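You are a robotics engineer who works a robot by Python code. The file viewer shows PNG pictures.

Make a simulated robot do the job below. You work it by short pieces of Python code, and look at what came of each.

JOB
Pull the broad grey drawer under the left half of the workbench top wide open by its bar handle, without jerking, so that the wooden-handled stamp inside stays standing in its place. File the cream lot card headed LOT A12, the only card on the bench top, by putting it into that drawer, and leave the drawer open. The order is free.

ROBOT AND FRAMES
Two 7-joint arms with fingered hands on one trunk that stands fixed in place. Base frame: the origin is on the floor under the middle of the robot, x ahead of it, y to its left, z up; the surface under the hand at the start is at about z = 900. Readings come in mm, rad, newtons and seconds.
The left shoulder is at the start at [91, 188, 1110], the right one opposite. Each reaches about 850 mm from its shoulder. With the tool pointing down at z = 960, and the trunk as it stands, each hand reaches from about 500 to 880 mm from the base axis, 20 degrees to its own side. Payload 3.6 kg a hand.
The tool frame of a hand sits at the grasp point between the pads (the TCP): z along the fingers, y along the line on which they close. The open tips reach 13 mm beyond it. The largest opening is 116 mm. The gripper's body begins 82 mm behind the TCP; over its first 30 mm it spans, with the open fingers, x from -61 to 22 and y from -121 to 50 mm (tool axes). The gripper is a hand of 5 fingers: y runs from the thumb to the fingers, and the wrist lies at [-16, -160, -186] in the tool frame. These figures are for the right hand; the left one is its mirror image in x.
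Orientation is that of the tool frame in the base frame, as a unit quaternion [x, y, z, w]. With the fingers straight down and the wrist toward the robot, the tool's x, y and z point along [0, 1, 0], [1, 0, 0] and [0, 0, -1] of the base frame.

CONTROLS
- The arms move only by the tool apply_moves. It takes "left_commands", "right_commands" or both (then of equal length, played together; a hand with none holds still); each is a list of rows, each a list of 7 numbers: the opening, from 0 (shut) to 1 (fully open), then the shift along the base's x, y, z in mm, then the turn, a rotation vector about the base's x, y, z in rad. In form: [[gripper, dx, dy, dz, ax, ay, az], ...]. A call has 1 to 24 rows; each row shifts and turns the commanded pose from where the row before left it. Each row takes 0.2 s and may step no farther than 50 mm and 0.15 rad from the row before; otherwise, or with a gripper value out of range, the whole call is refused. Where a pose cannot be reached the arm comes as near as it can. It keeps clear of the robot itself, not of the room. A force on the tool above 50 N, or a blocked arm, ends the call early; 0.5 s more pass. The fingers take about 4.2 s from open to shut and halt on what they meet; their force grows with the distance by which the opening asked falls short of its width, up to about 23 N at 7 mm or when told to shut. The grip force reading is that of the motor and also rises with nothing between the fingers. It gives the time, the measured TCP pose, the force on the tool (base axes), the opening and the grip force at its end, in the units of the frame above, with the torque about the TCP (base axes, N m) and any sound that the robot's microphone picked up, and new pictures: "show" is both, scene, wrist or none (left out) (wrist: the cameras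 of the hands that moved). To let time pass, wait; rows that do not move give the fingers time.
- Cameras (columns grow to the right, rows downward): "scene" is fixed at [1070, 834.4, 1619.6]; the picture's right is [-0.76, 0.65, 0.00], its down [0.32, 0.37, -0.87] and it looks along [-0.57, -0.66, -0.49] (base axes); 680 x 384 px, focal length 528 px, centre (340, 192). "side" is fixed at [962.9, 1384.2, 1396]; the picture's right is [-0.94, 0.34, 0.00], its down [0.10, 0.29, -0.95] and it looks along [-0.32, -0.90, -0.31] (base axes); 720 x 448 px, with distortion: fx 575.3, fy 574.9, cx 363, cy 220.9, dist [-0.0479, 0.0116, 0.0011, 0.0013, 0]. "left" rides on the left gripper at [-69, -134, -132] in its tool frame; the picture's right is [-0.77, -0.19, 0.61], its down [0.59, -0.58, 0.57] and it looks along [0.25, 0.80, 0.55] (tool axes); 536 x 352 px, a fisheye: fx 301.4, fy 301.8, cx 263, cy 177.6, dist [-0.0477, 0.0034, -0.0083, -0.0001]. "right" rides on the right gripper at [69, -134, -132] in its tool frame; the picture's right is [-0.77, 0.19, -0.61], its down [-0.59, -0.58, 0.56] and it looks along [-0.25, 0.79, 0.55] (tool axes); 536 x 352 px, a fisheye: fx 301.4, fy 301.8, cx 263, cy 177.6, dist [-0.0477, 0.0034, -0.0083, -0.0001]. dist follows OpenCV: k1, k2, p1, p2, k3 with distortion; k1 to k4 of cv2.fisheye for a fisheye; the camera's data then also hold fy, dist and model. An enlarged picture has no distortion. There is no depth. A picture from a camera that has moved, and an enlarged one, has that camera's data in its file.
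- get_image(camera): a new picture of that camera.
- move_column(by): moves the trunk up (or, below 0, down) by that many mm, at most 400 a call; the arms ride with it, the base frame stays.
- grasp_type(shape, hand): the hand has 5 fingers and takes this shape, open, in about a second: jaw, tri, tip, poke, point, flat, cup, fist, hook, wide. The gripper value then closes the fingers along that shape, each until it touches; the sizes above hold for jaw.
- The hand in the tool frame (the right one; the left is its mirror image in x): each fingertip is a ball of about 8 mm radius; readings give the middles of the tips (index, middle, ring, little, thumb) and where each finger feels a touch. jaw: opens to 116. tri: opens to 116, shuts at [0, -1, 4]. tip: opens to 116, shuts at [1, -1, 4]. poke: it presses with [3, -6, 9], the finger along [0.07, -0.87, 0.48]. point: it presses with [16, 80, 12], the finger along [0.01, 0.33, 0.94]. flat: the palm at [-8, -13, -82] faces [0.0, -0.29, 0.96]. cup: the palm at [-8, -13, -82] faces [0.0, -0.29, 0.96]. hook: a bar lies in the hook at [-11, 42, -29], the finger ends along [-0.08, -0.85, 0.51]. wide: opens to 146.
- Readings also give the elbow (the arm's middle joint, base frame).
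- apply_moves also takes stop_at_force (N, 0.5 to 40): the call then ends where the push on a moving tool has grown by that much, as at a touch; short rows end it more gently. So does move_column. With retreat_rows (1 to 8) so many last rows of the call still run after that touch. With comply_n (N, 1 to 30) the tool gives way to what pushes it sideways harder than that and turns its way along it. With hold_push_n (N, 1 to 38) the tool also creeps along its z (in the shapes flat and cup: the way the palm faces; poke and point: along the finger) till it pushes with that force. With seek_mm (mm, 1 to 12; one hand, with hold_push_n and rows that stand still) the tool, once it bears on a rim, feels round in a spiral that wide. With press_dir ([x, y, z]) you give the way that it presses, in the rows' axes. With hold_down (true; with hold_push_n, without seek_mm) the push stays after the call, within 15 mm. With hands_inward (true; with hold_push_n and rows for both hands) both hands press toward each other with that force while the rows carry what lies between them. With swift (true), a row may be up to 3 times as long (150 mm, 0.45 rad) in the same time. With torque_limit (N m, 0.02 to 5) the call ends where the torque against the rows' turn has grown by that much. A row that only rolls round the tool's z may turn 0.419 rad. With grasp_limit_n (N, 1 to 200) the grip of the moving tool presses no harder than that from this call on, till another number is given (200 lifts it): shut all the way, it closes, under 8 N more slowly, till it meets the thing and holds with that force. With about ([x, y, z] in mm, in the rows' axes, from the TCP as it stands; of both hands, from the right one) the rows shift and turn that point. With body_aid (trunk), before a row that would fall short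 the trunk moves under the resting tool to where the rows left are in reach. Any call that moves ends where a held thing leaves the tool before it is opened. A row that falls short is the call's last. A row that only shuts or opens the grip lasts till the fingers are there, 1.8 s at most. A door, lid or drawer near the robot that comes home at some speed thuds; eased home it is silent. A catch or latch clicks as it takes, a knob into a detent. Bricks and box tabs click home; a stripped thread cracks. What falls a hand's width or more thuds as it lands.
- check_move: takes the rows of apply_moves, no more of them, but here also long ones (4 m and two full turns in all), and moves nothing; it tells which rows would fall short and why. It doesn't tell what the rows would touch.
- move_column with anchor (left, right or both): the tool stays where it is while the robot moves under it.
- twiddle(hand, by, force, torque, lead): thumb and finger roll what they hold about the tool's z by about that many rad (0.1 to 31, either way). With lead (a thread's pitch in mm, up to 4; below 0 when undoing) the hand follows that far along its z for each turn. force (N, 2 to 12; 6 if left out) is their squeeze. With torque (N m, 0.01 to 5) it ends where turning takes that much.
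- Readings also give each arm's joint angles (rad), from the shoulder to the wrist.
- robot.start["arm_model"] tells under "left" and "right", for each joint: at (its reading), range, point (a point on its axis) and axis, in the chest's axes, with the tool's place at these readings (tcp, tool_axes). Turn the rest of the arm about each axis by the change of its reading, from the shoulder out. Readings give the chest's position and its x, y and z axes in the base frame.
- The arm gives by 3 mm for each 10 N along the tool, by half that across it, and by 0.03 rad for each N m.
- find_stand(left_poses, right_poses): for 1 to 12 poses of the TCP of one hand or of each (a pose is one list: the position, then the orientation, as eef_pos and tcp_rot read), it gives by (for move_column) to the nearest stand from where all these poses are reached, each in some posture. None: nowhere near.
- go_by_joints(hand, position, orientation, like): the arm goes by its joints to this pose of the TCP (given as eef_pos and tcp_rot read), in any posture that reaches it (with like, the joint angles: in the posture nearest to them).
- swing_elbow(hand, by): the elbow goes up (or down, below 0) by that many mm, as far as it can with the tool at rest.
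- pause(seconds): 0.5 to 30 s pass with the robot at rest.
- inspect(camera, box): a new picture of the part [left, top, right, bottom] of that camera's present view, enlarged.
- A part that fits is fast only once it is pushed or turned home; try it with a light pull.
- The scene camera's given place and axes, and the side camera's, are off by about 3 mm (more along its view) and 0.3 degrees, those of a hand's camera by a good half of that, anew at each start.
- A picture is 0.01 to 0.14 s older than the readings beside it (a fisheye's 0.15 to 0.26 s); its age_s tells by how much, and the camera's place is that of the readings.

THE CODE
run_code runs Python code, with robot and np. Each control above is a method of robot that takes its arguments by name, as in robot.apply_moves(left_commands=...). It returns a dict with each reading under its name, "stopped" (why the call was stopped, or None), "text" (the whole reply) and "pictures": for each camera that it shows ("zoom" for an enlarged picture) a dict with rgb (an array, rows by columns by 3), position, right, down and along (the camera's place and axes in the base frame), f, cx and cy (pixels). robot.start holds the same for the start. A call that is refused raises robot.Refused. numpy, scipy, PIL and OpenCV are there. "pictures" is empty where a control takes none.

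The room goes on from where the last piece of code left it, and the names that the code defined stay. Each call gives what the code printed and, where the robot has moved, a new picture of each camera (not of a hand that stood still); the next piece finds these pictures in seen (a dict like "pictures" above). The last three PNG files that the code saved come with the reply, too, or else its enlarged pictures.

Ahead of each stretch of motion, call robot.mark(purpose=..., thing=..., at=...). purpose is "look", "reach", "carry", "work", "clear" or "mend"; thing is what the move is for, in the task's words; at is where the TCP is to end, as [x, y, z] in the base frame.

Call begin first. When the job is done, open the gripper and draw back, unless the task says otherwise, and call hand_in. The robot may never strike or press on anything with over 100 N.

Request:
begin()

```text
The code runs in /workdir/runs/start0.
time_s: 0.0
left_eef_pos: [572.9, 171.6, 1108.0]
left_tcp_rot: [0.707, 0.707, 0.0, 0.0]
left_ft_force: [-0.5, 0.3, -0.6]
left_moment: [-0.01, 0.01, 0.0]
left_finger_gap: 116.0
left_grip_force: 0.1
left_shape: jaw
left_fingertips: [[-8.7, 66.2, 5.5], [10.1, 65.4, 4.5], [28.5, 65.8, 0.3], [43.7, 65.6, -20.4], [-0.5, -66.7, 4.3]]
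left_joint angles: [1.285, 0.867, -0.185, 2.009, 0.852, -2.009, 0.764]
left_elbow: [349.8, 357.3, 1068.1]
right_eef_pos: [538.2, -309.9, 1166.7]
right_tcp_rot: [0.707, 0.707, 0.0, 0.0]
right_ft_force: [0.2, -0.2, 0.2]
right_moment: [0.01, 0.0, 0.04]
right_finger_gap: 115.9
right_grip_force: 0.1
right_shape: jaw
right_fingertips: [[9.5, 65.9, 5.4], [-10.2, 65.3, 5.0], [-28.2, 65.8, -0.4], [-44.2, 66.0, -20.0], [-0.1, -66.6, 4.2]]
right_joint angles: [1.215, 1.51, -0.194, 1.874, 1.384, -1.627, 0.623]
right_elbow: [216.0, -470.4, 1160.3]
trunk travel left (down, up): [-295.0, 468.0]
chest position: [50.8, 0.8, 1102.3]
chest axes: [[0.9862, -0.0002, -0.1656], [0.0002, 1.0, 0.0001], [0.1656, -0.0002, 0.9862]]
at 0 s; pictures: scene, right, left, side
```

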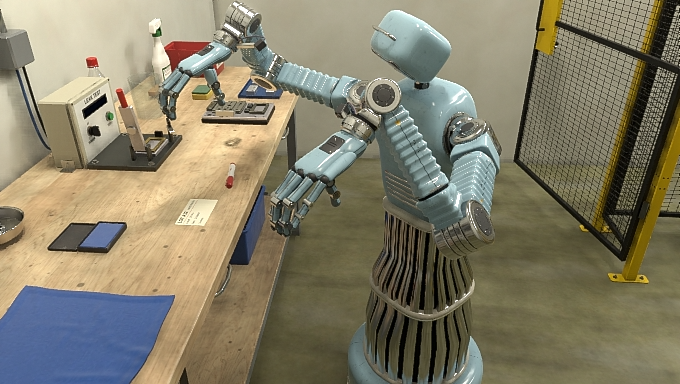

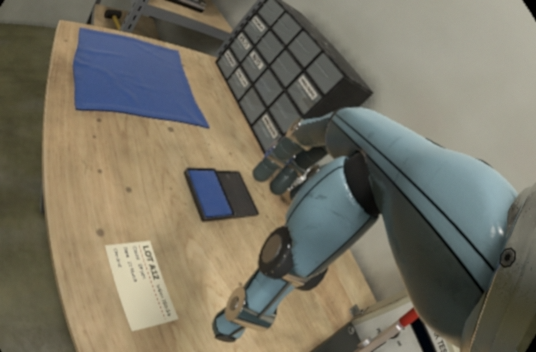

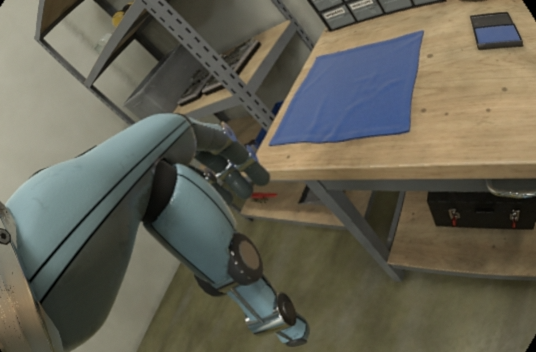

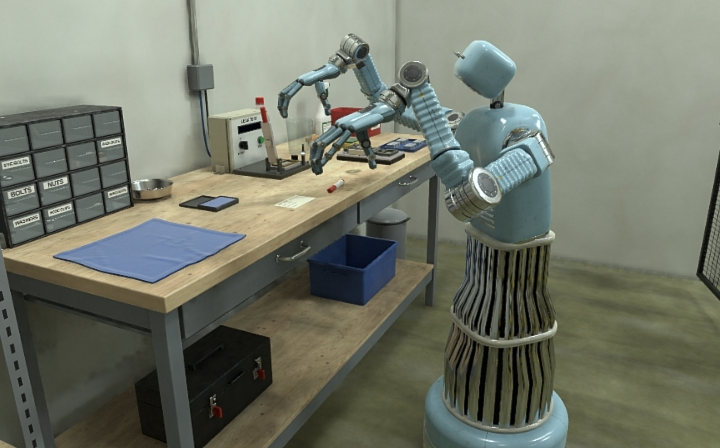

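```python
print(robot.start.keys())
for k,v in robot.start['pictures'].items():
    print(k,{a:b for a,b in v.items() if a!='rgb'})
print(robot.start['arm_model'])
from PIL import Image
Z={}
def zoom(cam,box,name):
    r=robot.inspect(camera=cam,box=box)
    p=r['pictures']['zoom']; Z[name]=p
    Image.fromarray(np.array(p['rgb']).astype('uint8')).save(name+'.png')
    print(name,p['rgb'].shape,{a:b for a,b in p.items() if a!='rgb'})
    return p
zoom('side',[160,170,400,340],'s1')
zoom('scene',[150,170,290,320],'c1')
zoom('side',[255,225,335,285],'s2')
```

```text
dict_keys(['stopped', 'text', 'time_s', 'left_eef_pos', 'left_tcp_rot', 'left_ft_force', 'left_moment', 'left_finger_gap', 'left_grip_force', 'left_shape', 'left_fingertips', 'left_joint angles', 'left_elbow', 'right_eef_pos', 'right_tcp_rot', 'right_ft_force', 'right_moment', 'right_finger_gap', 'right_grip_force', 'right_shape', 'right_fingertips', 'right_joint angles', 'right_elbow', 'trunk travel left (down, up)', 'chest position', 'chest axes', 'pictures', 'arm_model'])
scene {'position': array([1070. ,  834.4, 1619.6]), 'right': array([-0.7571,  0.6533,  0.    ]), 'down': array([ 0.3217,  0.3728, -0.8704]), 'along': array([-0.5686, -0.659 , -0.4924]), 'f': 527.5, 'cx': 340.0, 'cy': 192.0, 'age_s': 0.055}
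right {'position': array([ 404.5, -239.8, 1299.7]), 'right': array([ 0.1874, -0.7694,  0.6107]), 'down': array([-0.5767, -0.5895, -0.5656]), 'along': array([ 0.7952, -0.2462, -0.5542]), 'f': 301.4, 'cx': 263.0, 'cy': 177.6, 'fy': 301.8, 'dist': array([-0.0477,  0.0034, -0.0083, -0.0001]), 'model': 'fisheye', 'age_s': 0.183}
left {'position': array([ 440. ,  102.9, 1241. ]), 'right': array([-0.1874, -0.7695, -0.6105]), 'down': array([-0.5774,  0.5891, -0.5653]), 'along': array([ 0.7946,  0.2466, -0.5547]), 'f': 301.4, 'cx': 263.0, 'cy': 177.6, 'fy': 301.8, 'dist': array([-0.0477,  0.0034, -0.0083, -0.0001]), 'model': 'fisheye', 'age_s': 0.164}
side {'position': array([ 962.9, 1384.2, 1396. ]), 'right': array([-0.9414,  0.3373,  0.    ]), 'down': array([ 0.1035,  0.2889, -0.9517]), 'along': array([-0.321 , -0.896 , -0.3069]), 'f': 575.3, 'cx': 363.0, 'cy': 220.9, 'fy': 574.9, 'dist': array([-0.0479,  0.0116,  0.0011,  0.0013,  0.    ]), 'model': 'radial', 'age_s': 0.034}
{'left': {'at': [1.28491, 0.86656, -0.18553, 2.00887, 0.85242, -2.00835, 0.76445], 'range': [[-1.15192, 2.96706], [-0.40143, 2.56563], [-2.56563, 2.56563], [0.03491, 2.51327], [-2.86234, 2.86234], [-2.00713, 2.00713], [-3.00197, 3.00197]], 'point': [[19.6, 124.7, 0.1], [38.8, 188.5, 13.8], [114.6, 243.1, 7.4], [302.3, 358.2, 16.6], [327.6, 310.6, 96.9], [326.3, 187.9, 249.5], [372.7, 187.9, 220.0]], 'axis': [[0.0001, -0.9554, -0.2954], [0.2817, -0.2834, 0.9167], [-0.8095, -0.5831, 0.0685], [0.4543, -0.696, -0.556], [0.0067, 0.6268, -0.7792], [-0.3716, -0.7218, -0.5838], [-0.8437, 0.0002, 0.5368]], 'slides': [False, False, False, False, False, False, False], 'tcp': [515.1, 171.6, 92.2], 'tool_axes': [[0.0001, 1.0, -0.0002], [0.9862, -0.0001, 0.1656], [0.1656, -0.0002, -0.9862]]}, 'right': {'at': [1.21405, 1.51058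, -0.19356, 1.87536, 1.38422, -1.62682, 0.62238], 'range': [[-1.15192, 2.96706], [-0.40143, 2.56563], [-2.56563, 2.56563], [0.03491, 2.51327], [-2.86234, 2.86234], [-2.00713, 2.00713], [-3.00197, 3.00197]], 'point': [[19.6, -124.4, 0.1], [38.4, -188.6, 12.6], [69.3, -275.7, 27.5], [156.3, -469.6, 85.5], [205.8, -439.0, 162.8], [281.9, -325.0, 302.6], [328.3, -325.0, 273.1]], 'axis': [[-0.0001, -0.9553, 0.2956], [-0.3489, -0.277, -0.8953], [0.3302, -0.9304, 0.1592], [-0.7935, -0.1823, 0.5806], [0.3886, 0.5824, 0.714], [0.313, -0.8123, 0.4921], [0.8435, -0.0004, -0.5371]], 'slides': [False, False, False, False, False, False, False], 'tcp': [470.6, -308.9, 145.3], 'tool_axes': [[0.0002, 1.0, -0.0004], [0.9862, -0.0001, 0.1653], [0.1653, -0.0005, -0.9862]]}}
s1 (450, 720, 3) {'position': array([ 962.9, 1384.2, 1396. ]), 'right': array([-0.9414,  0.3373,  0.    ]), 'down': array([ 0.1035,  0.2889, -0.9517]), 'along': array([-0.321 , -0.896 , -0.3069]), 'f': 1509.3, 'cx': 580.1, 'cy': 134.8, 'age_s': 0.034}
c1 (384, 680, 3) {'position': array([1070. ,  834.4, 1619.6]), 'right': array([-0.7571,  0.6533,  0.    ]), 'down': array([ 0.3217,  0.3728, -0.8704]), 'along': array([-0.5686, -0.659 , -0.4924]), 'f': 1350.4, 'cx': 647.2, 'cy': 56.3, 'age_s': 0.055}
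s2 (450, 720, 3) {'position': array([ 962.9, 1384.2, 1396. ]), 'right': array([-0.9414,  0.3373,  0.    ]), 'down': array([ 0.1035,  0.2889, -0.9517]), 'along': array([-0.321 , -0.896 , -0.3069]), 'f': 4304.9, 'cx': 869.8, 'cy': -30.8, 'age_s': 0.034}
at 0 s; pictures: s1.png, c1.png, s2.png
```

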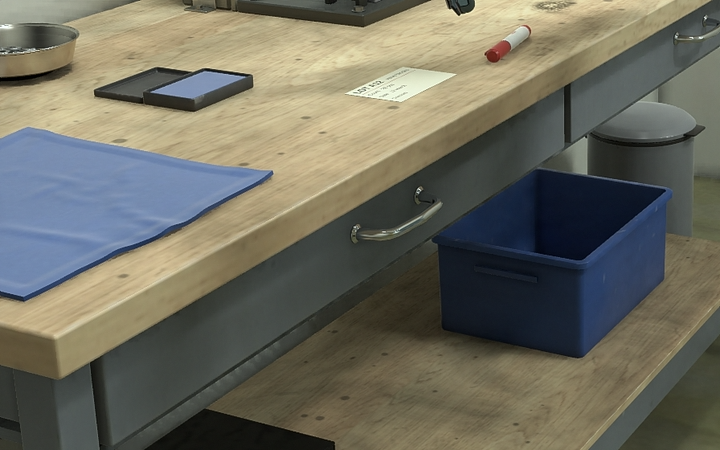

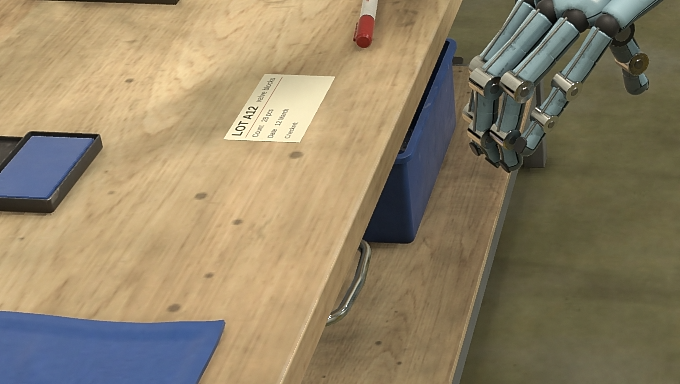

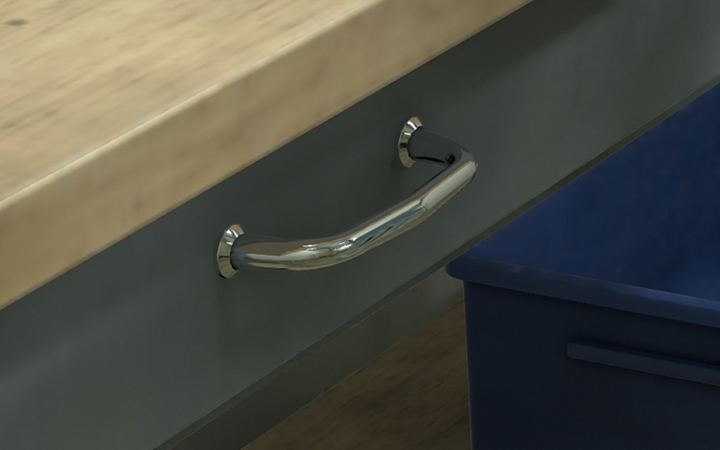

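```python
zoom('side',[265,182,325,222],'s3')
zoom('scene',[165,190,235,235],'c2')
zoom('right',[90,225,200,345],'r1')
```

```text
s3 (450, 720, 3) {'position': array([ 962.9, 1384.2, 1396. ]), 'right': array([-0.9414,  0.3373,  0.    ]), 'down': array([ 0.1035,  0.2889, -0.9517]), 'along': array([-0.321 , -0.896 , -0.3069]), 'f': 6452.8, 'cx': 1124.2, 'cy': 437.7, 'age_s': 0.034}
c2 (384, 680, 3) {'position': array([1070. ,  834.4, 1619.6]), 'right': array([-0.7571,  0.6533,  0.    ]), 'down': array([ 0.3217,  0.3728, -0.8704]), 'along': array([-0.5686, -0.659 , -0.4924]), 'f': 4501.5, 'cx': 1534.7, 'cy': 17.1, 'age_s': 0.055}
r1 (536, 536, 3) {'position': array([ 404.5, -239.8, 1299.7]), 'right': array([ 0.1874, -0.7694,  0.6107]), 'down': array([-0.5767, -0.5895, -0.5656]), 'along': array([ 0.7952, -0.2462, -0.5542]), 'f': 904.7, 'cx': 717.8, 'cy': -146.2, 'age_s': 0.183}
at 0 s; pictures: s3.png, c2.png, r1.png
```

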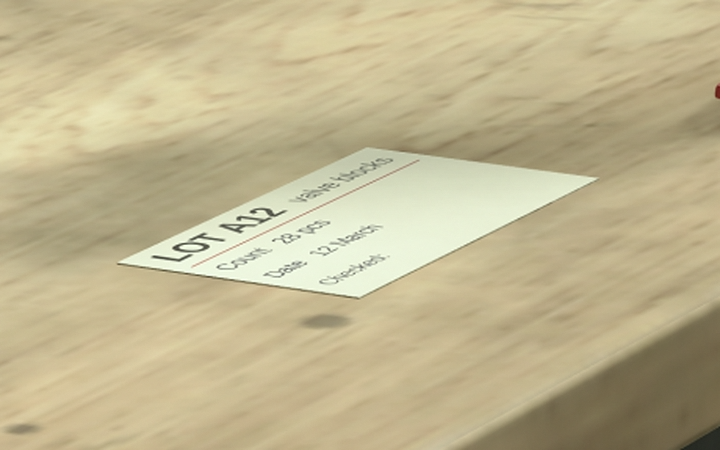

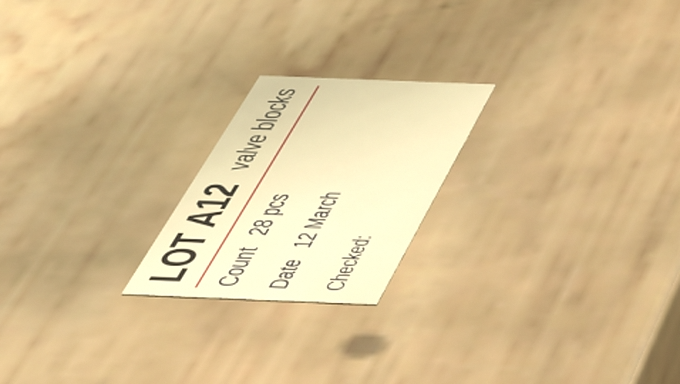

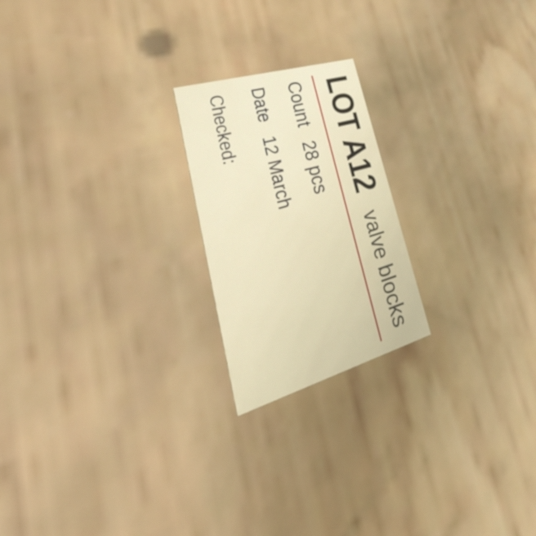

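```python
zoom('scene',[190,255,260,305],'c3')
zoom('left',[400,140,536,240],'l1')
zoom('left',[240,100,536,300],'l2')
```

```text
c3 (384, 680, 3) {'position': array([1070. ,  834.4, 1619.6]), 'right': array([-0.7571,  0.6533,  0.    ]), 'down': array([ 0.3217,  0.3728, -0.8704]), 'along': array([-0.5686, -0.659 , -0.4924]), 'f': 4051.3, 'cx': 1223.2, 'cy': -483.8, 'age_s': 0.055}
l1 (536, 536, 3) {'position': array([ 440. ,  102.9, 1241. ]), 'right': array([-0.1874, -0.7695, -0.6105]), 'down': array([-0.5774,  0.5891, -0.5653]), 'along': array([ 0.7946,  0.2466, -0.5547]), 'f': 562.8, 'cx': -278.6, 'cy': 229.6, 'age_s': 0.164}
l2 (536, 536, 3) {'position': array([ 440. ,  102.9, 1241. ]), 'right': array([-0.1874, -0.7695, -0.6105]), 'down': array([-0.5774,  0.5891, -0.5653]), 'along': array([ 0.7946,  0.2466, -0.5547]), 'f': 315.7, 'cx': 25.5, 'cy': 219.7, 'age_s': 0.164}
at 0 s; pictures: c3.png, l1.png, l2.png
```

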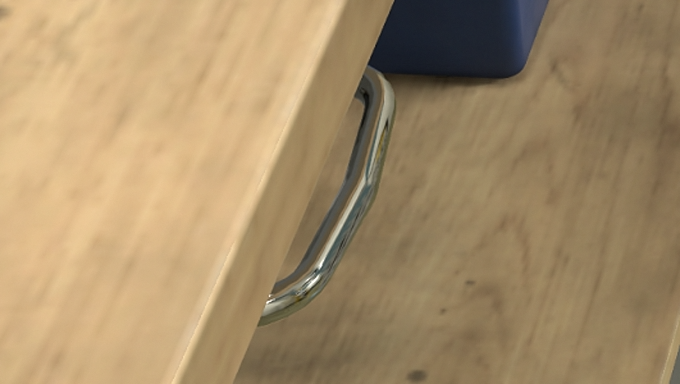

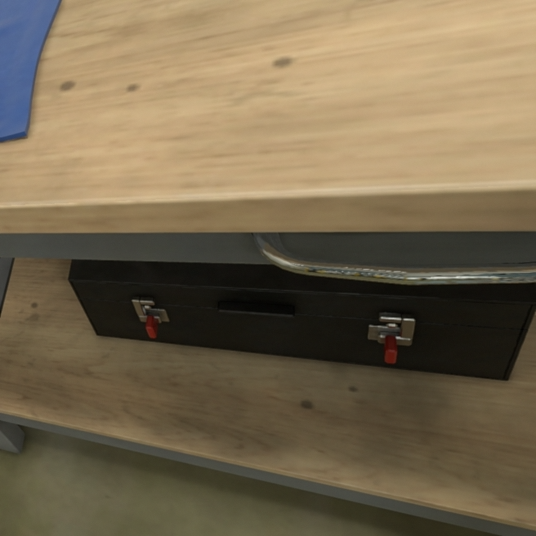

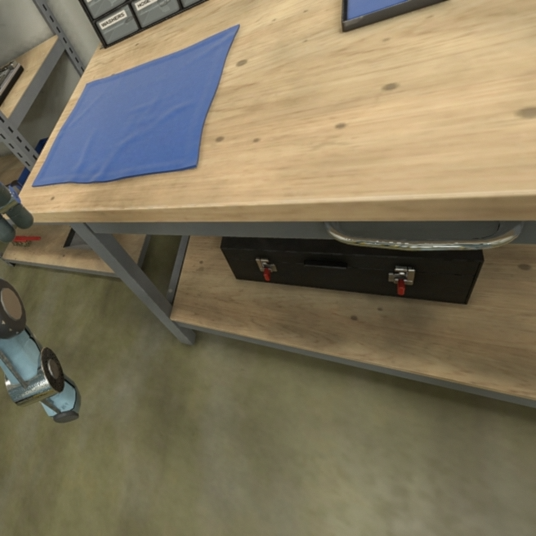

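```python
import cv2
np.set_printoptions(precision=3,suppress=True,linewidth=150)
def ray(p,u,v):
    fy=p.get('fy',p['f'])
    x=(u-p['cx'])/p['f']; y=(v-p['cy'])/fy
    if p.get('model')=='fisheye':
        K=np.array([[p['f'],0,p['cx']],[0,fy,p['cy']],[0,0,1]])
        x,y=cv2.fisheye.undistortPoints(np.array([[[u,v]]],float),K,np.array(p['dist'],float))[0,0]
    elif p.get('model')=='radial':
        K=np.array([[p['f'],0,p['cx']],[0,fy,p['cy']],[0,0,1]])
        x,y=cv2.undistortPoints(np.array([[[u,v]]],float),K,np.array(p['dist'],float))[0,0]
    d=x*np.array(p['right'])+y*np.array(p['down'])+np.array(p['along'])
    return np.array(p['position'],float),d/np.linalg.norm(d)
def tri(*obs):
    A=np.zeros((3,3));b=np.zeros(3);R=[]
    for p,u,v in obs:
        if isinstance(p,str):p=Z[p]
        o,d=ray(p,u,v);M=np.eye(3)-np.outer(d,d);A+=M;b+=M@o;R.append((o,M))
    X=np.linalg.solve(A,b)
    return X,[round(float(np.linalg.norm(M@(X-o))),1) for o,M in R]
def onp(p,u,v,val,ax=2):
    if isinstance(p,str):p=Z[p]
    o,d=ray(p,u,v);return o+d*(val-o[ax])/d[ax]
def proj(p,X):
    if isinstance(p,str):p=Z[p]
    q=np.array(X,float)-p['position'];c=np.array([q@p['right'],q@p['down'],q@p['along']])
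    fy=p.get('fy',p['f'])
    K=np.array([[p['f'],0,p['cx']],[0,fy,p['cy']],[0,0,1]])
    if p.get('model')=='fisheye':
        return cv2.fisheye.projectPoints(c.reshape(1,1,3),np.zeros(3),np.zeros(3),K,np.array(p['dist'],float))[0][0,0]
    if p.get('model')=='radial':
        return cv2.projectPoints(c.reshape(1,1,3),np.zeros(3),np.zeros(3),K,np.array(p['dist'],float))[0][0,0]
    return np.array([p['cx']+p['f']*c[0]/c[2],p['cy']+fy*c[1]/c[2]])
C=[(('s3',117,263),('c2',122,294),('r1',352,59)),
(('s3',359,297),('c2',378,304),('r1',174,88)),
(('s3',599,178),('c2',495,84),('r1',238,415)),
(('s3',366,148),('c2',259,75),('r1',431,334)),
(('s3',325,321),('c2',363,346),('r1',156,43))]
for c in C:
    print(tri(*c),tri(c[0],c[2])[0],tri(c[1],c[2])[0],[onp(*o,900) for o in c])
print('edge top')
for o in [('s2',0,205),('s2',390,0),('s1',57,337),('c3',172,384),('c3',347,0),('l1',0,205),('l1',536,184),('l2',30,213),('l2',536,197),('c2',680,262)]:
    print(o,onp(*o,900))
print('handle')
print(tri(('s2',405,215),('c3',360,190),('l2',430,246)))
```

```text
(array([ 657.878, -269.901,  905.394]), [4.4, 4.4, 3.2]) [ 655.039 -269.594  908.416] [ 659.292 -270.587  900.625] [array([ 650.866, -303.283,  900.   ]), array([ 659.795, -274.237,  900.   ]), array([ 657.641, -269.394,  900.   ])]
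(array([ 604.159, -216.738,  905.637]), [4.2, 4.4, 2.6]) [ 601.626 -217.019  908.846] [ 605.311 -217.017  901.008] [array([ 596.083, -249.146,  900.   ]), array([ 605.629, -220.438,  900.   ]), array([ 604.132, -215.965,  900.   ])]
(array([ 515.06 , -305.658,  906.575]), [4.2, 4.9, 2.4]) [ 512.78  -304.825  910.363] [ 515.883 -307.156  901.083] [array([ 503.932, -342.545,  900.   ]), array([ 516.129, -310.999,  900.   ]), array([ 514.457, -306.095,  900.   ])]
(array([ 568.759, -359.203,  906.279]), [4.2, 4.6, 2.8]) [ 566.271 -357.888  909.856] [ 569.791 -361.148  900.746] [array([ 559.164, -396.855,  900.   ]), array([ 570.013, -364.963,  900.   ]), array([ 568.379, -360.01 ,  900.   ])]
(array([ 617.323, -199.848,  905.137]), [4.2, 4.6, 3.1]) [ 614.467 -200.05   908.262] [ 618.611 -199.978  900.564] [array([ 609.717, -230.391,  900.   ]), array([ 619.562, -203.346,  900.   ]), array([ 616.65 , -198.641,  900.   ])]
edge top
('s2', 0, 205) [790.043  74.084 900.   ]
('s2', 390, 0) [622.435 -88.621 900.   ]
('s1', 57, 337) [984.755 271.851 900.   ]
('c3', 172, 384) [748.549  40.792 900.   ]
('c3', 347, 0) [627.82  -77.585 900.   ]
('l1', 0, 205) [737.921  37.31  900.   ]
('l1', 536, 184) [ 579.614 -121.14   900.   ]
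('l2', 30, 213) [937.323 240.888 900.   ]
('l2', 536, 197) [ 561.086 -133.345  900.   ]
('c2', 680, 262) [ 526.924 -182.513  900.   ]
handle
(array([ 608.731, -121.85 ,  795.75 ]), [6.4, 3.8, 5.7])
at 0 s; pictures: none, as the robot has not moved
```

```python
zoom('side',[130,210,270,350],'s4')
zoom('scene',[0,230,230,384],'c4')
zoom('right',[30,20,280,260],'r2')
```

```text
s4 (450, 720, 3) {'position': array([ 962.9, 1384.2, 1396. ]), 'right': array([-0.941,  0.337,  0.   ]), 'down': array([ 0.103,  0.289, -0.952]), 'along': array([-0.321, -0.896, -0.307]), 'f': 1828.9, 'cx': 882.7, 'cy': 35.3, 'age_s': 0.034}
c4 (384, 680, 3) {'position': array([1070. ,  834.4, 1619.6]), 'right': array([-0.757,  0.653,  0.   ]), 'down': array([ 0.322,  0.373, -0.87 ]), 'along': array([-0.569, -0.659, -0.492]), 'f': 1315.4, 'cx': 847.8, 'cy': -94.8, 'age_s': 0.055}
r2 (536, 536, 3) {'position': array([ 404.5, -239.8, 1299.7]), 'right': array([ 0.187, -0.769,  0.611]), 'down': array([-0.577, -0.59 , -0.566]), 'along': array([ 0.795, -0.246, -0.554]), 'f': 410.7, 'cx': 509.9, 'cy': 362.3, 'age_s': 0.183}
at 0 s; pictures: s4.png, c4.png, r2.png
```

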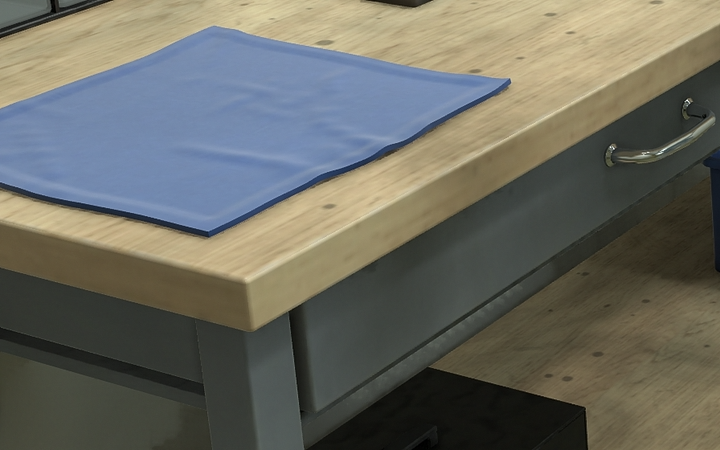

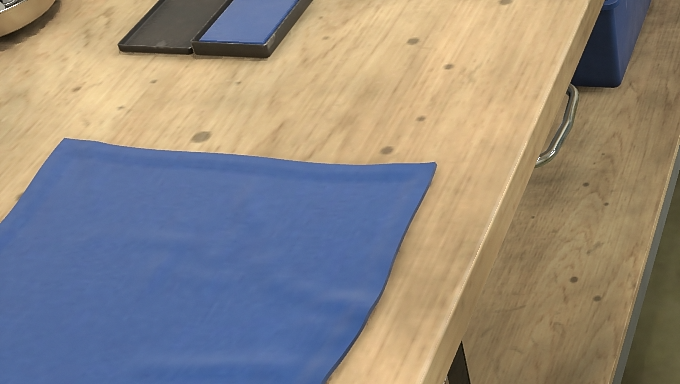

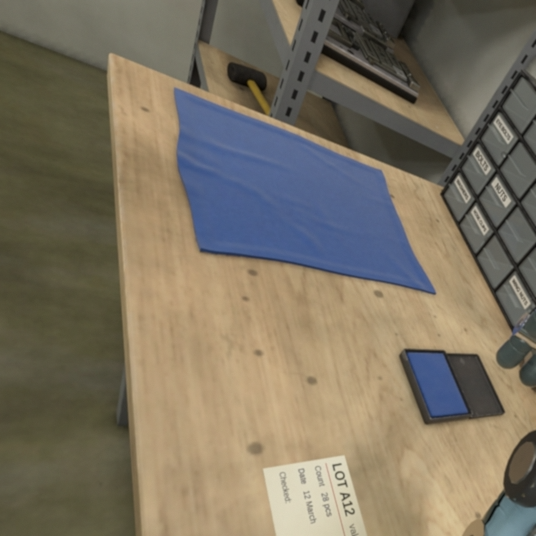

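```python
zoom('side',[310,150,450,250],'s5')
zoom('side',[265,30,445,190],'s6')
zoom('scene',[255,100,400,245],'c5')
```

```text
s5 (450, 720, 3) {'position': array([ 962.9, 1384.2, 1396. ]), 'right': array([-0.941,  0.337,  0.   ]), 'down': array([ 0.103,  0.289, -0.952]), 'along': array([-0.321, -0.896, -0.307]), 'f': 2582.2, 'cx': 283.6, 'cy': 319.1, 'age_s': 0.034}
s6 (450, 720, 3) {'position': array([ 962.9, 1384.2, 1396. ]), 'right': array([-0.941,  0.337,  0.   ]), 'down': array([ 0.103,  0.289, -0.952]), 'along': array([-0.321, -0.896, -0.307]), 'f': 1600.7, 'cx': 382.9, 'cy': 535.9, 'age_s': 0.034}
c5 (384, 680, 3) {'position': array([1070. ,  834.4, 1619.6]), 'right': array([-0.757,  0.653,  0.   ]), 'down': array([ 0.322,  0.373, -0.87 ]), 'along': array([-0.569, -0.659, -0.492]), 'f': 1397.0, 'cx': 373.1, 'cy': 243.6, 'age_s': 0.055}
at 0 s; pictures: s5.png, s6.png, c5.png
```

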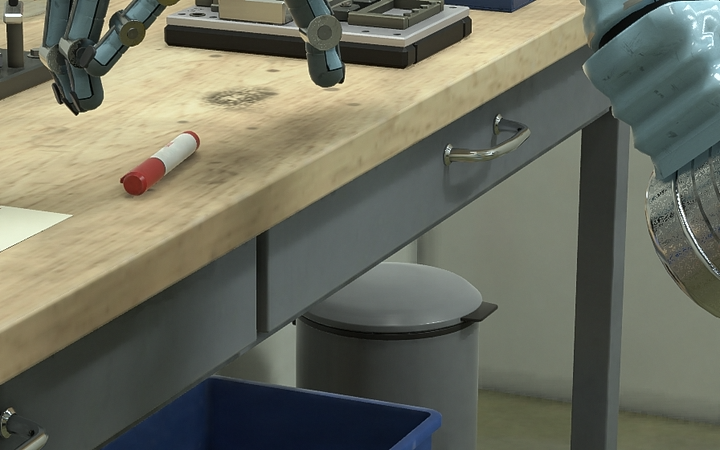

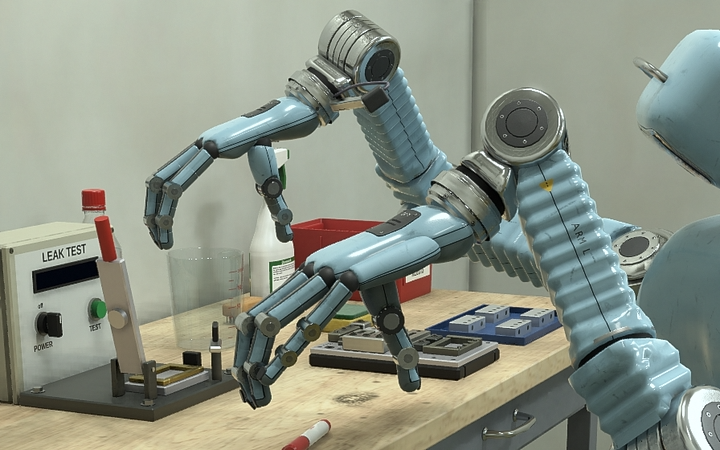

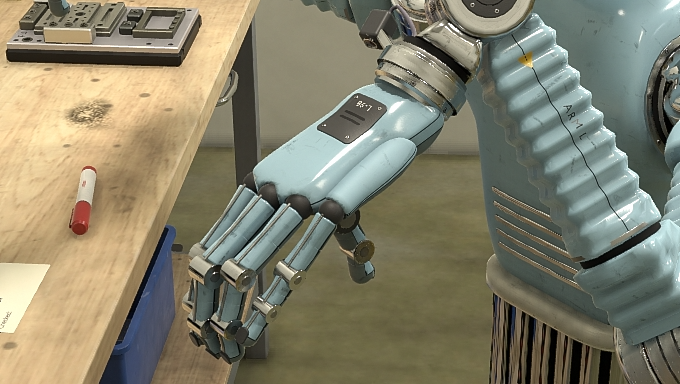

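```python
from scipy.optimize import least_squares
from scipy.spatial.transform import Rotation as Rot
P=[list(c) for c in C]+[
[('c4',413,41),('r2',312,380),('l2',390,87)],
[('c4',448,67),('r2',258,353),('l1',282,62)],
[('c4',421,118),('r2',245,298),('l1',131,88)],
[('c4',387,150),('r2',252,272),('l1',67,86)],
[('c4',201,137),('r2',378,294),('l2',241,63),('s4',325,42)],
[('s4',329,206),('r2',145,109)],
]
nplane=len(P)
P+=[[('c4',436,163),('r2',200,249),('l1',26,134),('s4',510,80)],
[('c4',65,139),('r2',435,293),('l2',240,25),('s4',213,26)]]
camof={'s':0,'c':1,'r':2,'l':3}
f0=[575,527,301,301]
def adj(p,d):
    q=dict(p);R=Rot.from_rotvec(d[3:]).as_matrix()
    q['position']=p['position']+d[:3]
    for k in('right','down','along'):q[k]=R@p[k]
    return q
X0=np.array([tri(*c)[0] for c in P])
def res(x):
    D=x[:24].reshape(4,6);zt=x[24];X=x[25:].reshape(-1,3);r=[]
    for i,c in enumerate(P):
        for n,u,v in c:
            k=camof[n[0]];p=adj(Z[n],D[k]);s=max(1.0,0.25*p['f']/f0[k])
            r+=list((proj(p,X[i])-[u,v])/s)
        if i<nplane:r.append((X[i,2]-zt)/0.3)
    for k in range(4):
        m=1 if k<2 else .55
        r+=list(D[k,:3]/(2.5*m))+list(D[k,3:]/(0.0045*m))
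    r.append((zt-900)/5)
    return np.array(r)
s=least_squares(res,np.r_[np.zeros(24),900,X0.ravel()],x_scale='jac')
D=s.x[:24].reshape(4,6);zt=s.x[24];X=s.x[25:].reshape(-1,3)
print(s.cost,D,zt,X,sep='\n')
ZA={n:adj(Z[n],D[camof[n[0]]]) for n in Z}
E=[]
for n,u,v in [('s2',0,205),('s2',390,0),('s4',249,277),('s4',720,26),('c3',172,384),('c3',347,0),('c4',426,384),('l1',0,205),('l1',536,184),('l2',30,213),('l2',536,197),('c2',680,262)]:
    E.append(onp(ZA[n],u,v,zt))
E=np.array(E);m=E.mean(0);d=np.linalg.svd(E-m)[2][0];d*=np.sign(d[0]);print(d,np.degrees(np.arctan2(d[1],d[0])))
U=np.array([d[0],d[1],0]);N=np.array([-d[1],d[0],0]);B=np.array([U,N,[0,0,1]])
print(E@B.T);print(X@B.T)
```

```text
5.940969197510222
[[-0.22  -0.212 -1.252  0.005 -0.     0.001]
 [-0.807  1.497 -0.382  0.001  0.002 -0.   ]
 [ 0.03  -0.131  0.053  0.    -0.    -0.002]
 [ 0.28  -0.258  0.419 -0.001 -0.001  0.   ]]
900.2914967165285
[[ 657.67  -269.929  900.24 ]
 [ 604.012 -216.414  900.345]
 [ 514.336 -306.363  900.349]
 [ 568.147 -360.32   900.277]
 [ 617.034 -199.182  900.212]
 [ 715.537 -195.064  900.282]
 [ 708.443 -136.174  900.24 ]
 [ 760.552  -81.48   900.38 ]
 [ 800.12   -60.987  900.334]
 [ 911.657 -180.004  900.247]
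 [ 931.126  186.833  900.301]
 [ 778.456  -12.729  905.591]
 [1000.418 -246.192  903.885]]
[ 0.708  0.706 -0.   ] 44.93528171330471
[[ 629.783 -492.246  900.291]
 [ 401.855 -487.978  900.291]
 [ 897.919 -494.47   900.291]
 [ 332.921 -487.828  900.291]
 [ 559.839 -495.645  900.291]
 [ 390.879 -494.167  900.291]
 [ 756.073 -491.109  900.291]
 [ 549.146 -495.864  900.291]
 [ 324.87  -496.208  900.291]
 [ 834.608 -492.595  900.291]
 [ 303.11  -491.753  900.291]
 [ 245.419 -497.166  900.291]]
[[ 274.915 -655.601  900.24 ]
 [ 274.729 -579.819  900.345]
 [ 147.714 -580.155  900.349]
 [ 147.697 -656.359  900.277]
 [ 296.118 -576.817  900.212]
 [ 368.757 -643.476  900.282]
 [ 405.33  -596.776  900.24 ]
 [ 480.848 -594.864  900.38 ]
 [ 523.333 -608.304  900.334]
 [ 518.229 -771.336  900.247]
 [ 791.111 -525.402  900.301]
 [ 542.083 -558.84   905.591]
 [ 534.314 -880.884  903.885]]
at 0 s; pictures: none, as the robot has not moved
```

```python
a=np.radians(45);U=np.array([np.cos(a),np.sin(a),0]);N=np.array([-np.sin(a),np.cos(a),0]);B=np.array([U,N,[0,0,1]])
def onn(p,u,v,n):
    if isinstance(p,str):p=ZA[p]
    o,d=ray(p,u,v);return B@(o+d*(n-o@N)/(d@N))
def trb(*o):
    X,e=tri(*[((ZA[n] if isinstance(n,str) else n),u,v) for n,u,v in o]);return B@X,e
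print(X@B.T)
print('edge from right cam',[B@onp(ZA['r2'],u,v,899) for u,v in [(108,60),(135,536),(140,536)]])
print('bench corner',trb(('s4',247,280),('r2',109,54)))
print('top/bottom of edge', onn('s4',247,281,-493),onn('s4',250,332,-493),onn('l1',0,234,-493),onn('l1',536,232,-493),onn('c3',235,384,-493),onn('c3',394,0,-493))
for z in (790,795,800,805,810,815):
    print(z,'c3 mid',B@onp(ZA['c3'],361,188,z),'s2 mid',B@onp(ZA['s2'],420,203,z),'l1 mid',B@onp(ZA['l1'],420,276,z),'l2 mid',B@onp(ZA['l2'],412,246,z))
for n in (-520,-530,-540,-550):
    print(n,'feet',onn('s2',231,251,n),onn('s2',411,142,n),'corners',onn('s4',316,411,n),onn('s5',257,340,n))
print('marker',B@onp(ZA['c5'],79,228,909),B@onp(ZA['c5'],89,170,909))
```

```text
[[ 274.174 -655.911  900.24 ]
 [ 274.074 -580.129  900.345]
 [ 147.059 -580.321  900.349]
 [ 146.956 -656.525  900.277]
 [ 295.466 -577.151  900.212]
 [ 368.029 -643.892  900.282]
 [ 404.655 -597.234  900.24 ]
 [ 480.176 -595.406  900.38 ]
 [ 522.646 -608.895  900.334]
 [ 517.357 -771.921  900.247]
 [ 790.517 -526.295  900.301]
 [ 541.451 -559.452  905.591]
 [ 533.319 -881.487  903.885]]
edge from right cam [array([ 878.607, -494.207,  899.   ]), array([ 239.605, -492.396,  899.   ]), array([ 238.786, -495.053,  899.   ])]
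bench corner (array([ 897.98 , -496.16 ,  897.957]), [0.6, 0.6])
top/bottom of edge [ 901.715 -493.     899.985] [ 904.118 -493.     866.211] [ 558.325 -493.     867.835] [ 321.109 -493.     868.415] [ 525.153 -493.     870.337] [ 351.875 -493.     872.238]
790 c3 mid [ 342.826 -514.277  790.   ] s2 mid [ 327.702 -524.071  790.   ] l1 mid [ 349.893 -515.249  790.   ] l2 mid [ 353.502 -514.691  790.   ]
795 c3 mid [ 348.881 -512.171  795.   ] s2 mid [ 338.712 -517.275  795.   ] l1 mid [ 350.27  -512.187  795.   ] l2 mid [ 353.838 -511.635  795.   ]
800 c3 mid [ 354.937 -510.065  800.   ] s2 mid [ 349.722 -510.479  800.   ] l1 mid [ 350.646 -509.124  800.   ] l2 mid [ 354.175 -508.578  800.   ]
805 c3 mid [ 360.993 -507.958  805.   ] s2 mid [ 360.732 -503.683  805.   ] l1 mid [ 351.023 -506.062  805.   ] l2 mid [ 354.512 -505.522  805.   ]
810 c3 mid [ 367.048 -505.852  810.   ] s2 mid [ 371.742 -496.887  810.   ] l1 mid [ 351.4   -502.999  810.   ] l2 mid [ 354.849 -502.466  810.   ]
815 c3 mid [ 373.104 -503.746  815.   ] s2 mid [ 382.751 -490.091  815.   ] l1 mid [ 351.777 -499.936  815.   ] l2 mid [ 355.185 -499.409  815.   ]
-520 feet [ 463.207 -520.     819.829] [ 339.333 -520.     819.736] corners [ 828.669 -520.     765.377] [ -23.175 -520.     765.328]
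-530 feet [ 448.583 -530.     812.8  ] [ 323.195 -530.     812.705] corners [ 818.513 -530.     757.682] [ -43.746 -530.     757.633]
-540 feet [ 433.959 -540.     805.771] [ 307.056 -540.     805.675] corners [ 808.357 -540.     749.987] [ -64.317 -540.     749.937]
-550 feet [ 419.334 -550.     798.742] [ 290.917 -550.     798.645] corners [ 798.201 -550.     742.292] [ -84.888 -550.     742.242]
marker [  84.506 -566.183  909.   ] [ -50.92  -589.832  909.   ]
at 0 s; pictures: none, as the robot has not moved
```

```python
S=robot.start
AM=S['arm_model']
def fk(hand,q,st=None,all=False):
    st=st or S
    m=AM[hand];R=np.eye(3);t=np.zeros(3);pts=[]
    for i in range(7):
        p=np.array(m['point'][i]);ax=np.array(m['axis'][i]);ax=ax/np.linalg.norm(ax)
        pts.append(R@p+t)
        Ri=Rot.from_rotvec(ax*(q[i]-m['at'][i])).as_matrix()
        t=R@(p-Ri@p)+t;R=R@Ri
    Cx=np.array(st['chest axes']).T;c=np.array(st['chest position'])
    P_=Cx@(R@np.array(m['tcp'])+t)+c;RR=Cx@R@np.array(m['tool_axes']).T
    if all:return P_,RR,np.array([Cx@p+c for p in pts])
    return P_,RR
print(fk('left',S['left_joint angles'],all=True))
R0=Rot.from_quat(S['left_tcp_rot']).as_matrix();p0=np.array(S['left_eef_pos'])
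for nm,(u,v),x in [('ring PIP',(268,325),36),('ring MCP',(328,275),22),('mid MCP',(310,270),0),('mid PIP',(247,318),18),('mid DIP',(240,372),18),('th1',(392,320),10),('th2',(406,357),8),('thtip',(410,383),0),('thbase',(378,285),0),('thbase back',(396,283),0),('th1 back',(405,318),0),('th2 back',(418,355),0)]:
    print(nm,R0.T@(onp(ZA['s6'],u,v,p0[1]+x,1)-p0))
def Rsup(phi,yaw=0):
    # thumb on top, tool z toward bench, pitched down by phi
    f=Rot.from_rotvec([0,0,np.radians(yaw)]).apply(-N);ph=np.radians(phi)
    z=f*np.cos(ph)-np.array([0,0,1])*np.sin(ph);y=-f*np.sin(ph)-np.array([0,0,1])*np.cos(ph)
    return np.array([np.cross(y,z),y,z]).T
def Rpro(phi,yaw=0):
    R=Rsup(phi,yaw).copy();R[:,0]*=-1;R[:,1]*=-1;return R
def W(u,n,z):return B.T@np.array([u,n,z],float)
def ik(hand,p,R,q0,st=None,w=3):
    rg=np.array(AM[hand]['range']);q0=np.clip(q0,rg[:,0]+1e-3,rg[:,1]-1e-3)
    def f(q):
        P_,RR=fk(hand,q,st);return np.r_[P_-p,300*Rot.from_matrix(RR@R.T).as_rotvec(),w*(q-q0)]
    s=least_squares(f,q0,bounds=(rg[:,0],rg[:,1]));return s.x,np.linalg.norm(s.fun[:6])
def row(g,pa,Ra,pb,Rb):return [g]+list(map(float,pb-pa))+list(map(float,Rot.from_matrix(Rb@Ra.T).as_rotvec()))
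for nm,R1 in [('sup0',Rsup(0)),('sup-15',Rsup(-15)),('pro15',Rpro(15))]:
    pts=[W(355,-440,800),W(355,-515,800),W(355,-415,800),W(355,-315,800),W(355,-215,800),W(355,-150,800)]
    rows=[row(.4,p0,R0,pts[0],R1)]+[row(.4,pts[i],R1,pts[i+1],R1) for i in range(5)]
    print(nm,robot.check_move(left_commands=rows)['text'])
```

```text
(array([ 574.052,  172.664, 1108.168]), array([[-0.,  1.,  0.],
       [ 1.,  0.,  0.],
       [ 0.,  0., -1.]]), array([[  70.171,  125.496, 1099.165],
       [  91.388,  189.289, 1109.505],
       [ 165.078,  243.904, 1090.672],
       [ 351.693,  359.045, 1068.743],
       [ 389.904,  311.453, 1143.773],
       [ 413.823,  188.759, 1294.507],
       [ 454.712,  188.804, 1257.747]]))
ring PIP [ 36.     62.561 -58.124]
ring MCP [ 22.      9.399 -91.663]
mid MCP [ -0.     17.249 -92.766]
mid PIP [ 18.     74.276 -61.129]
mid DIP [ 18.     81.011 -19.03 ]
th1 [ 10.    -48.177 -50.729]
th2 [  8.    -61.157 -19.187]
thtip [ -0.    -67.816   4.638]
thbase [ -0.    -39.742 -77.865]
thbase back [ -0.    -55.155 -78.658]
th1 back [ -0.    -63.081 -49.722]
th2 back [  0.    -74.683 -18.356]
sup0 left hand would fall short: row 5, 6 (row 5: joint 4 at its end (1 is at the shoulder); short by 13.0 mm and 0.0 rad; the last pose is in reach with the trunk moved by 50.0 mm; with body_aid the robot looks for a place from which the rows are in reach)
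left fingertips at the last pose, as now bent (base frame): [[367.0, 148.0, 734.0], [354.0, 134.0, 734.0], [338.0, 125.0, 734.0], [312.0, 128.0, 734.0], [360.0, 142.0, 867.0]]
sup-15 every row is in reach
left fingertips at the last pose, as now bent (base frame): [[379.0, 136.0, 738.0], [366.0, 122.0, 738.0], [350.0, 113.0, 736.0], [325.0, 115.0, 731.0], [348.0, 154.0, 866.0]]
pro15 every row is in reach
left fingertips at the last pose, as now bent (base frame): [[366.0, 123.0, 862.0], [380.0, 136.0, 862.0], [389.0, 153.0, 864.0], [387.0, 178.0, 869.0], [348.0, 154.0, 734.0]]
at 0 s; pictures: scene, side
```

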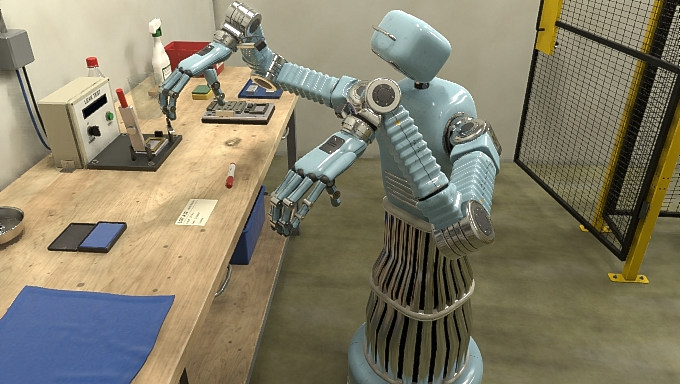

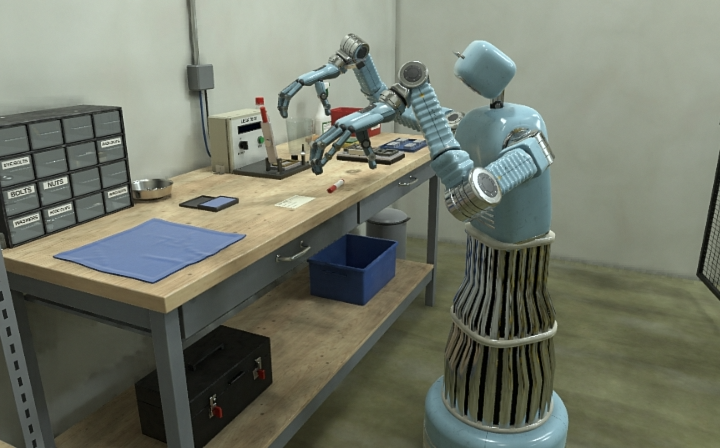

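```python
def seg(pa,Ra,pb,Rb,n):
    rv=Rot.from_matrix(Rb@Ra.T).as_rotvec()
    return [(pa+(pb-pa)*t,Rot.from_rotvec(rv*t).as_matrix()@Ra) for t in np.arange(1,n+1)/n]
def sim(hand,poses,q,st=None,every=3):
    for i,(p,R) in enumerate(poses):
        q,e=ik(hand,p,R,np.array(q),st)
        if i%every==every-1:
            pts=fk(hand,q,st,all=True)[2]
            print(i,(B@p).round(0),q.round(2),round(e,1),'elb',(B@pts[3]).round(0),'wr',(B@pts[5]).round(0))
    return q
print(B@p0,B@np.array(S['right_eef_pos']))
Rh=Rsup(-20)
path=seg(p0,R0,W(355,-440,775),Rh,21)+seg(W(355,-440,775),Rh,W(355,-515,802),Rh,3)+seg(W(355,-515,802),Rh,W(355,-200,802),Rh,9)+seg(W(355,-200,802),Rh,W(355,-160,790),Rh,3)+seg(W(355,-160,790),Rh,W(330,-170,930),Rh,6)+seg(W(330,-170,930),Rh,W(220,-480,900),Rsup(0),9)+seg(W(220,-480,900),Rsup(0),W(220,-370,790),Rsup(30),6)
q=sim('left',path,S['left_joint angles'])
for n,u,v in [('c3',372,78),('c3',380,105),('c3',372,145),('c3',361,188),('c3',335,235),('c3',312,280),('c3',290,298),('c3',265,310),('l1',268,240),('l1',290,262),('l1',330,270),('l1',420,276),('l1',520,274),('l1',420,268),('l1',420,284),('l2',330,226),('l2',345,239),('l2',500,240),('l2',515,228)]:
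    print(n,u,v,B@onp(ZA[n],u,v,799.5))
```

```text
[ 526.441 -283.762 1108.   ] [ 161.432 -599.697 1166.7  ]
2 [ 502. -306. 1060.] [ 1.19  0.79 -0.18  2.02  0.87 -2.01  1.14] 0.0 elb [ 494.   -3. 1033.] wr [ 431. -176. 1257.]
5 [ 477. -328. 1013.] [ 1.06  0.65 -0.13  2.03  0.82 -1.99  1.44] 0.0 elb [471. -13. 979.] wr [ 437. -185. 1209.]
8 [ 453. -351.  965.] [ 0.9   0.5  -0.08  2.06  0.75 -1.93  1.71] 0.0 elb [434. -15. 920.] wr [ 438. -189. 1151.]
11 [ 428. -373.  918.] [ 0.72  0.32 -0.05  2.07  0.66 -1.8   1.93] 0.0 elb [380. -10. 863.] wr [ 430. -191. 1084.]
14 [ 404. -395.  870.] [ 0.54  0.14 -0.04  2.06  0.56 -1.62  2.1 ] 0.0 elb [308.  -2. 820.] wr [ 411. -193. 1010.]
17 [ 379. -418.  823.] [ 0.36 -0.07 -0.05  1.99  0.49 -1.37  2.23] 0.0 elb [226.   4. 798.] wr [ 381. -199.  935.]
20 [ 355. -440.  775.] [ 0.2  -0.27 -0.04  1.86  0.47 -1.09  2.31] 0.0 elb [149.  -0. 800.] wr [ 339. -210.  862.]
23 [ 355. -515.  802.] [ 0.42 -0.34 -0.02  1.67  0.35 -1.05  2.4 ] 0.0 elb [171. -59. 820.] wr [ 339. -285.  889.]
26 [ 355. -410.  802.] [ 0.15 -0.26 -0.04  2.02  0.48 -1.2   2.34] 0.0 elb [144.  13. 797.] wr [ 339. -180.  889.]
29 [ 355. -305.  802.] [-0.09 -0.14  0.03  2.27  0.69 -1.29  2.28] 0.0 elb [122.  91. 793.] wr [339. -75. 889.]
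32 [ 355. -200.  802.] [-0.32 -0.03  0.21  2.41  1.01 -1.32  2.17] 0.0 elb [ 98. 170. 810.] wr [339.  30. 889.]
35 [ 355. -160.  790.] [-0.41  0.01  0.29  2.39  1.15 -1.3   2.07] 0.0 elb [ 84. 197. 823.] wr [339.  70. 877.]
38 [ 342. -165.  860.] [-0.46  0.79  0.02  2.51  1.19 -0.65  2.59] 21.0 elb [242. 338. 918.] wr [345.  68. 927.]
41 [ 330. -170.  930.] [-1.15  2.03  0.49  2.51  1.8   0.44  2.55] 53.2 elb [ 437.  245. 1193.] wr [372.  58. 982.]
44 [ 293. -273.  920.] [-1.15  2.57  0.87  2.51  2.86  0.69  2.06] 38.9 elb [ 469.   74. 1212.] wr [ 316.  -72. 1015.]
47 [ 257. -377.  910.] [-1.15  2.57  0.96  2.42  2.86  0.49  2.1 ] 101.4 elb [ 468.   73. 1214.] wr [ 333. -100. 1026.]
50 [ 220. -480.  900.] [-1.15  2.57  1.05  2.26  2.86  0.22  2.18] 196.2 elb [ 468.   71. 1216.] wr [ 363. -137. 1044.]
53 [ 220. -425.  845.] [-1.15  2.57  0.91  2.29  2.86  0.16  2.17] 205.8 elb [ 469.   73. 1213.] wr [ 368. -112. 1015.]
56 [ 220. -370.  790.] [-1.13  2.57  0.75  2.31  2.86  0.09  2.17] 225.4 elb [ 469.   76. 1214.] wr [375. -85. 993.]
c3 372 78 [ 297.99  -521.353  799.5  ]
c3 380 105 [ 311.951 -515.072  799.5  ]
c3 372 145 [ 332.648 -512.355  799.5  ]
c3 361 188 [ 354.331 -510.275  799.5  ]
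c3 335 235 [ 377.656 -512.424  799.5  ]
c3 312 280 [ 399.27  -513.838  799.5  ]
c3 290 298 [ 408.037 -518.298  799.5  ]
c3 265 310 [ 414.063 -524.382  799.5  ]
l1 268 240 [ 414.379 -534.053  799.5  ]
l1 290 262 [ 403.623 -516.853  799.5  ]
l1 330 270 [ 385.924 -511.652  799.5  ]
l1 420 276 [ 350.609 -509.43   799.5  ]
l1 520 274 [ 316.76  -512.757  799.5  ]
l1 420 268 [ 350.372 -514.879  799.5  ]
l1 420 284 [ 350.843 -504.046  799.5  ]
l2 330 226 [ 416.203 -533.361  799.5  ]
l2 345 239 [ 403.154 -515.329  799.5  ]
l2 500 240 [ 301.982 -518.621  799.5  ]
l2 515 228 [ 292.921 -532.093  799.5  ]
at 0 s; pictures: none, as the robot has not moved
```

```python
def chk(hand,poses,g=.4,st=None):
    st=st or cur
    p=np.array(st[hand+'_eef_pos']);R=Rot.from_quat(st[hand+'_tcp_rot']).as_matrix();rows=[]
    for pb,Rb in poses:
        rows.append(row(g,p,R,pb,Rb));p,R=pb,Rb
    t=robot.check_move(**{hand+'_commands':rows})['text']
    return t.split('\n')[0]
cur=S
Rh=Rsup(-20)
base=[(W(355,-440,775),Rh),(W(355,-515,802),Rh),(W(355,-360,802),Rh),(W(355,-215,802),Rh),(W(355,-180,790),Rh)]
for yaw in (0,-20,-40):
    Rc=Rsup(0,yaw)
    print('L',yaw,chk('left',base+[(W(400,-185,850),Rsup(-30,yaw/3)),(W(420,-200,920),Rsup(-35,yaw/2)),(W(340,-320,920),Rsup(-15,yaw)),(W(260,-430,900),Rc),(W(220,-480,900),Rc),(W(250,-400,900),Rc),(W(250,-380,790),Rsup(30,yaw))]))
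for yaw in (0,22,45,60):
  for phi in (25,45):
    ps=[(W(210,-620,950),Rpro(75,yaw)),(W(210,-620,912),Rpro(75,yaw)),(W(210,-510,912),Rpro(75,yaw)),(W(210,-480,930),Rpro(60,yaw)),(W(210,-480,900),Rpro(phi,yaw)),(W(210,-470,960),Rpro(phi,yaw)),(W(260,-390,930),Rpro(50,70)),(W(300,-390,800),Rpro(50,80))]
    print('R',yaw,phi,chk('right',ps))
```

```text
L 0 left hand would fall short: row 8, 9, 10, 11, 12 (row 8: joint 4 at its end (1 is at the shoulder); short by 83.0 mm and 0.209 rad; another posture of the arm reaches the last pose; with body_aid the robot looks for a place from which the rows are in reach)
L -20 every row is in reach
L -40 every row is in reach
R 0 25 right hand would fall short: row 5, 6, 7, 8 (row 5: joint 6, 7 at its end (1 is at the shoulder); short by 29.0 mm and 0.593 rad; another posture of the arm reaches the last pose; with body_aid the robot looks for a place from which the rows are in reach)
R 0 45 right hand would fall short: row 5, 6, 7, 8 (row 5: joint 6, 7 at its end (1 is at the shoulder); short by 28.0 mm and 0.262 rad; another posture of the arm reaches the last pose; with body_aid the robot looks for a place from which the rows are in reach)
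R 22 25 right hand would fall short: row 4, 5, 7, 8 (row 4: joint 4 at its end (1 is at the shoulder); short by 33.0 mm and 0.262 rad; another posture of the arm reaches the last pose; with body_aid the robot looks for a place from which the rows are in reach)
R 22 45 right hand would fall short: row 4, 5, 6, 7, 8 (row 4: joint 4 at its end (1 is at the shoulder); short by 33.0 mm and 0.262 rad; another posture of the arm reaches the last pose; with body_aid the robot looks for a place from which the rows are in reach)
R 45 25 right hand would fall short: row 3, 4, 5, 6, 7, 8 (row 3: joint 4 at its end (1 is at the shoulder); short by 5.0 mm and 0.0 rad; another posture of the arm reaches the last pose; with body_aid the robot looks for a place from which the rows are in reach)
R 45 45 right hand would fall short: row 3, 4, 5, 6, 7, 8 (row 3: joint 4 at its end (1 is at the shoulder); short by 5.0 mm and 0.0 rad; another posture of the arm reaches the last pose; with body_aid the robot looks for a place from which the rows are in reach)
R 60 25 right hand would fall short: row 4, 5, 7 (row 4: joint 4 at its end (1 is at the shoulder); short by 16.0 mm and 0.122 rad; another posture of the arm reaches the last pose; with body_aid the robot looks for a place from which the rows are in reach)
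R 60 45 right hand would fall short: row 4, 6, 7 (row 4: joint 4 at its end (1 is at the shoulder); short by 16.0 mm and 0.122 rad; another posture of the arm reaches the last pose; with body_aid the robot looks for a place from which the rows are in reach)
at 0 s; pictures: scene, side
```

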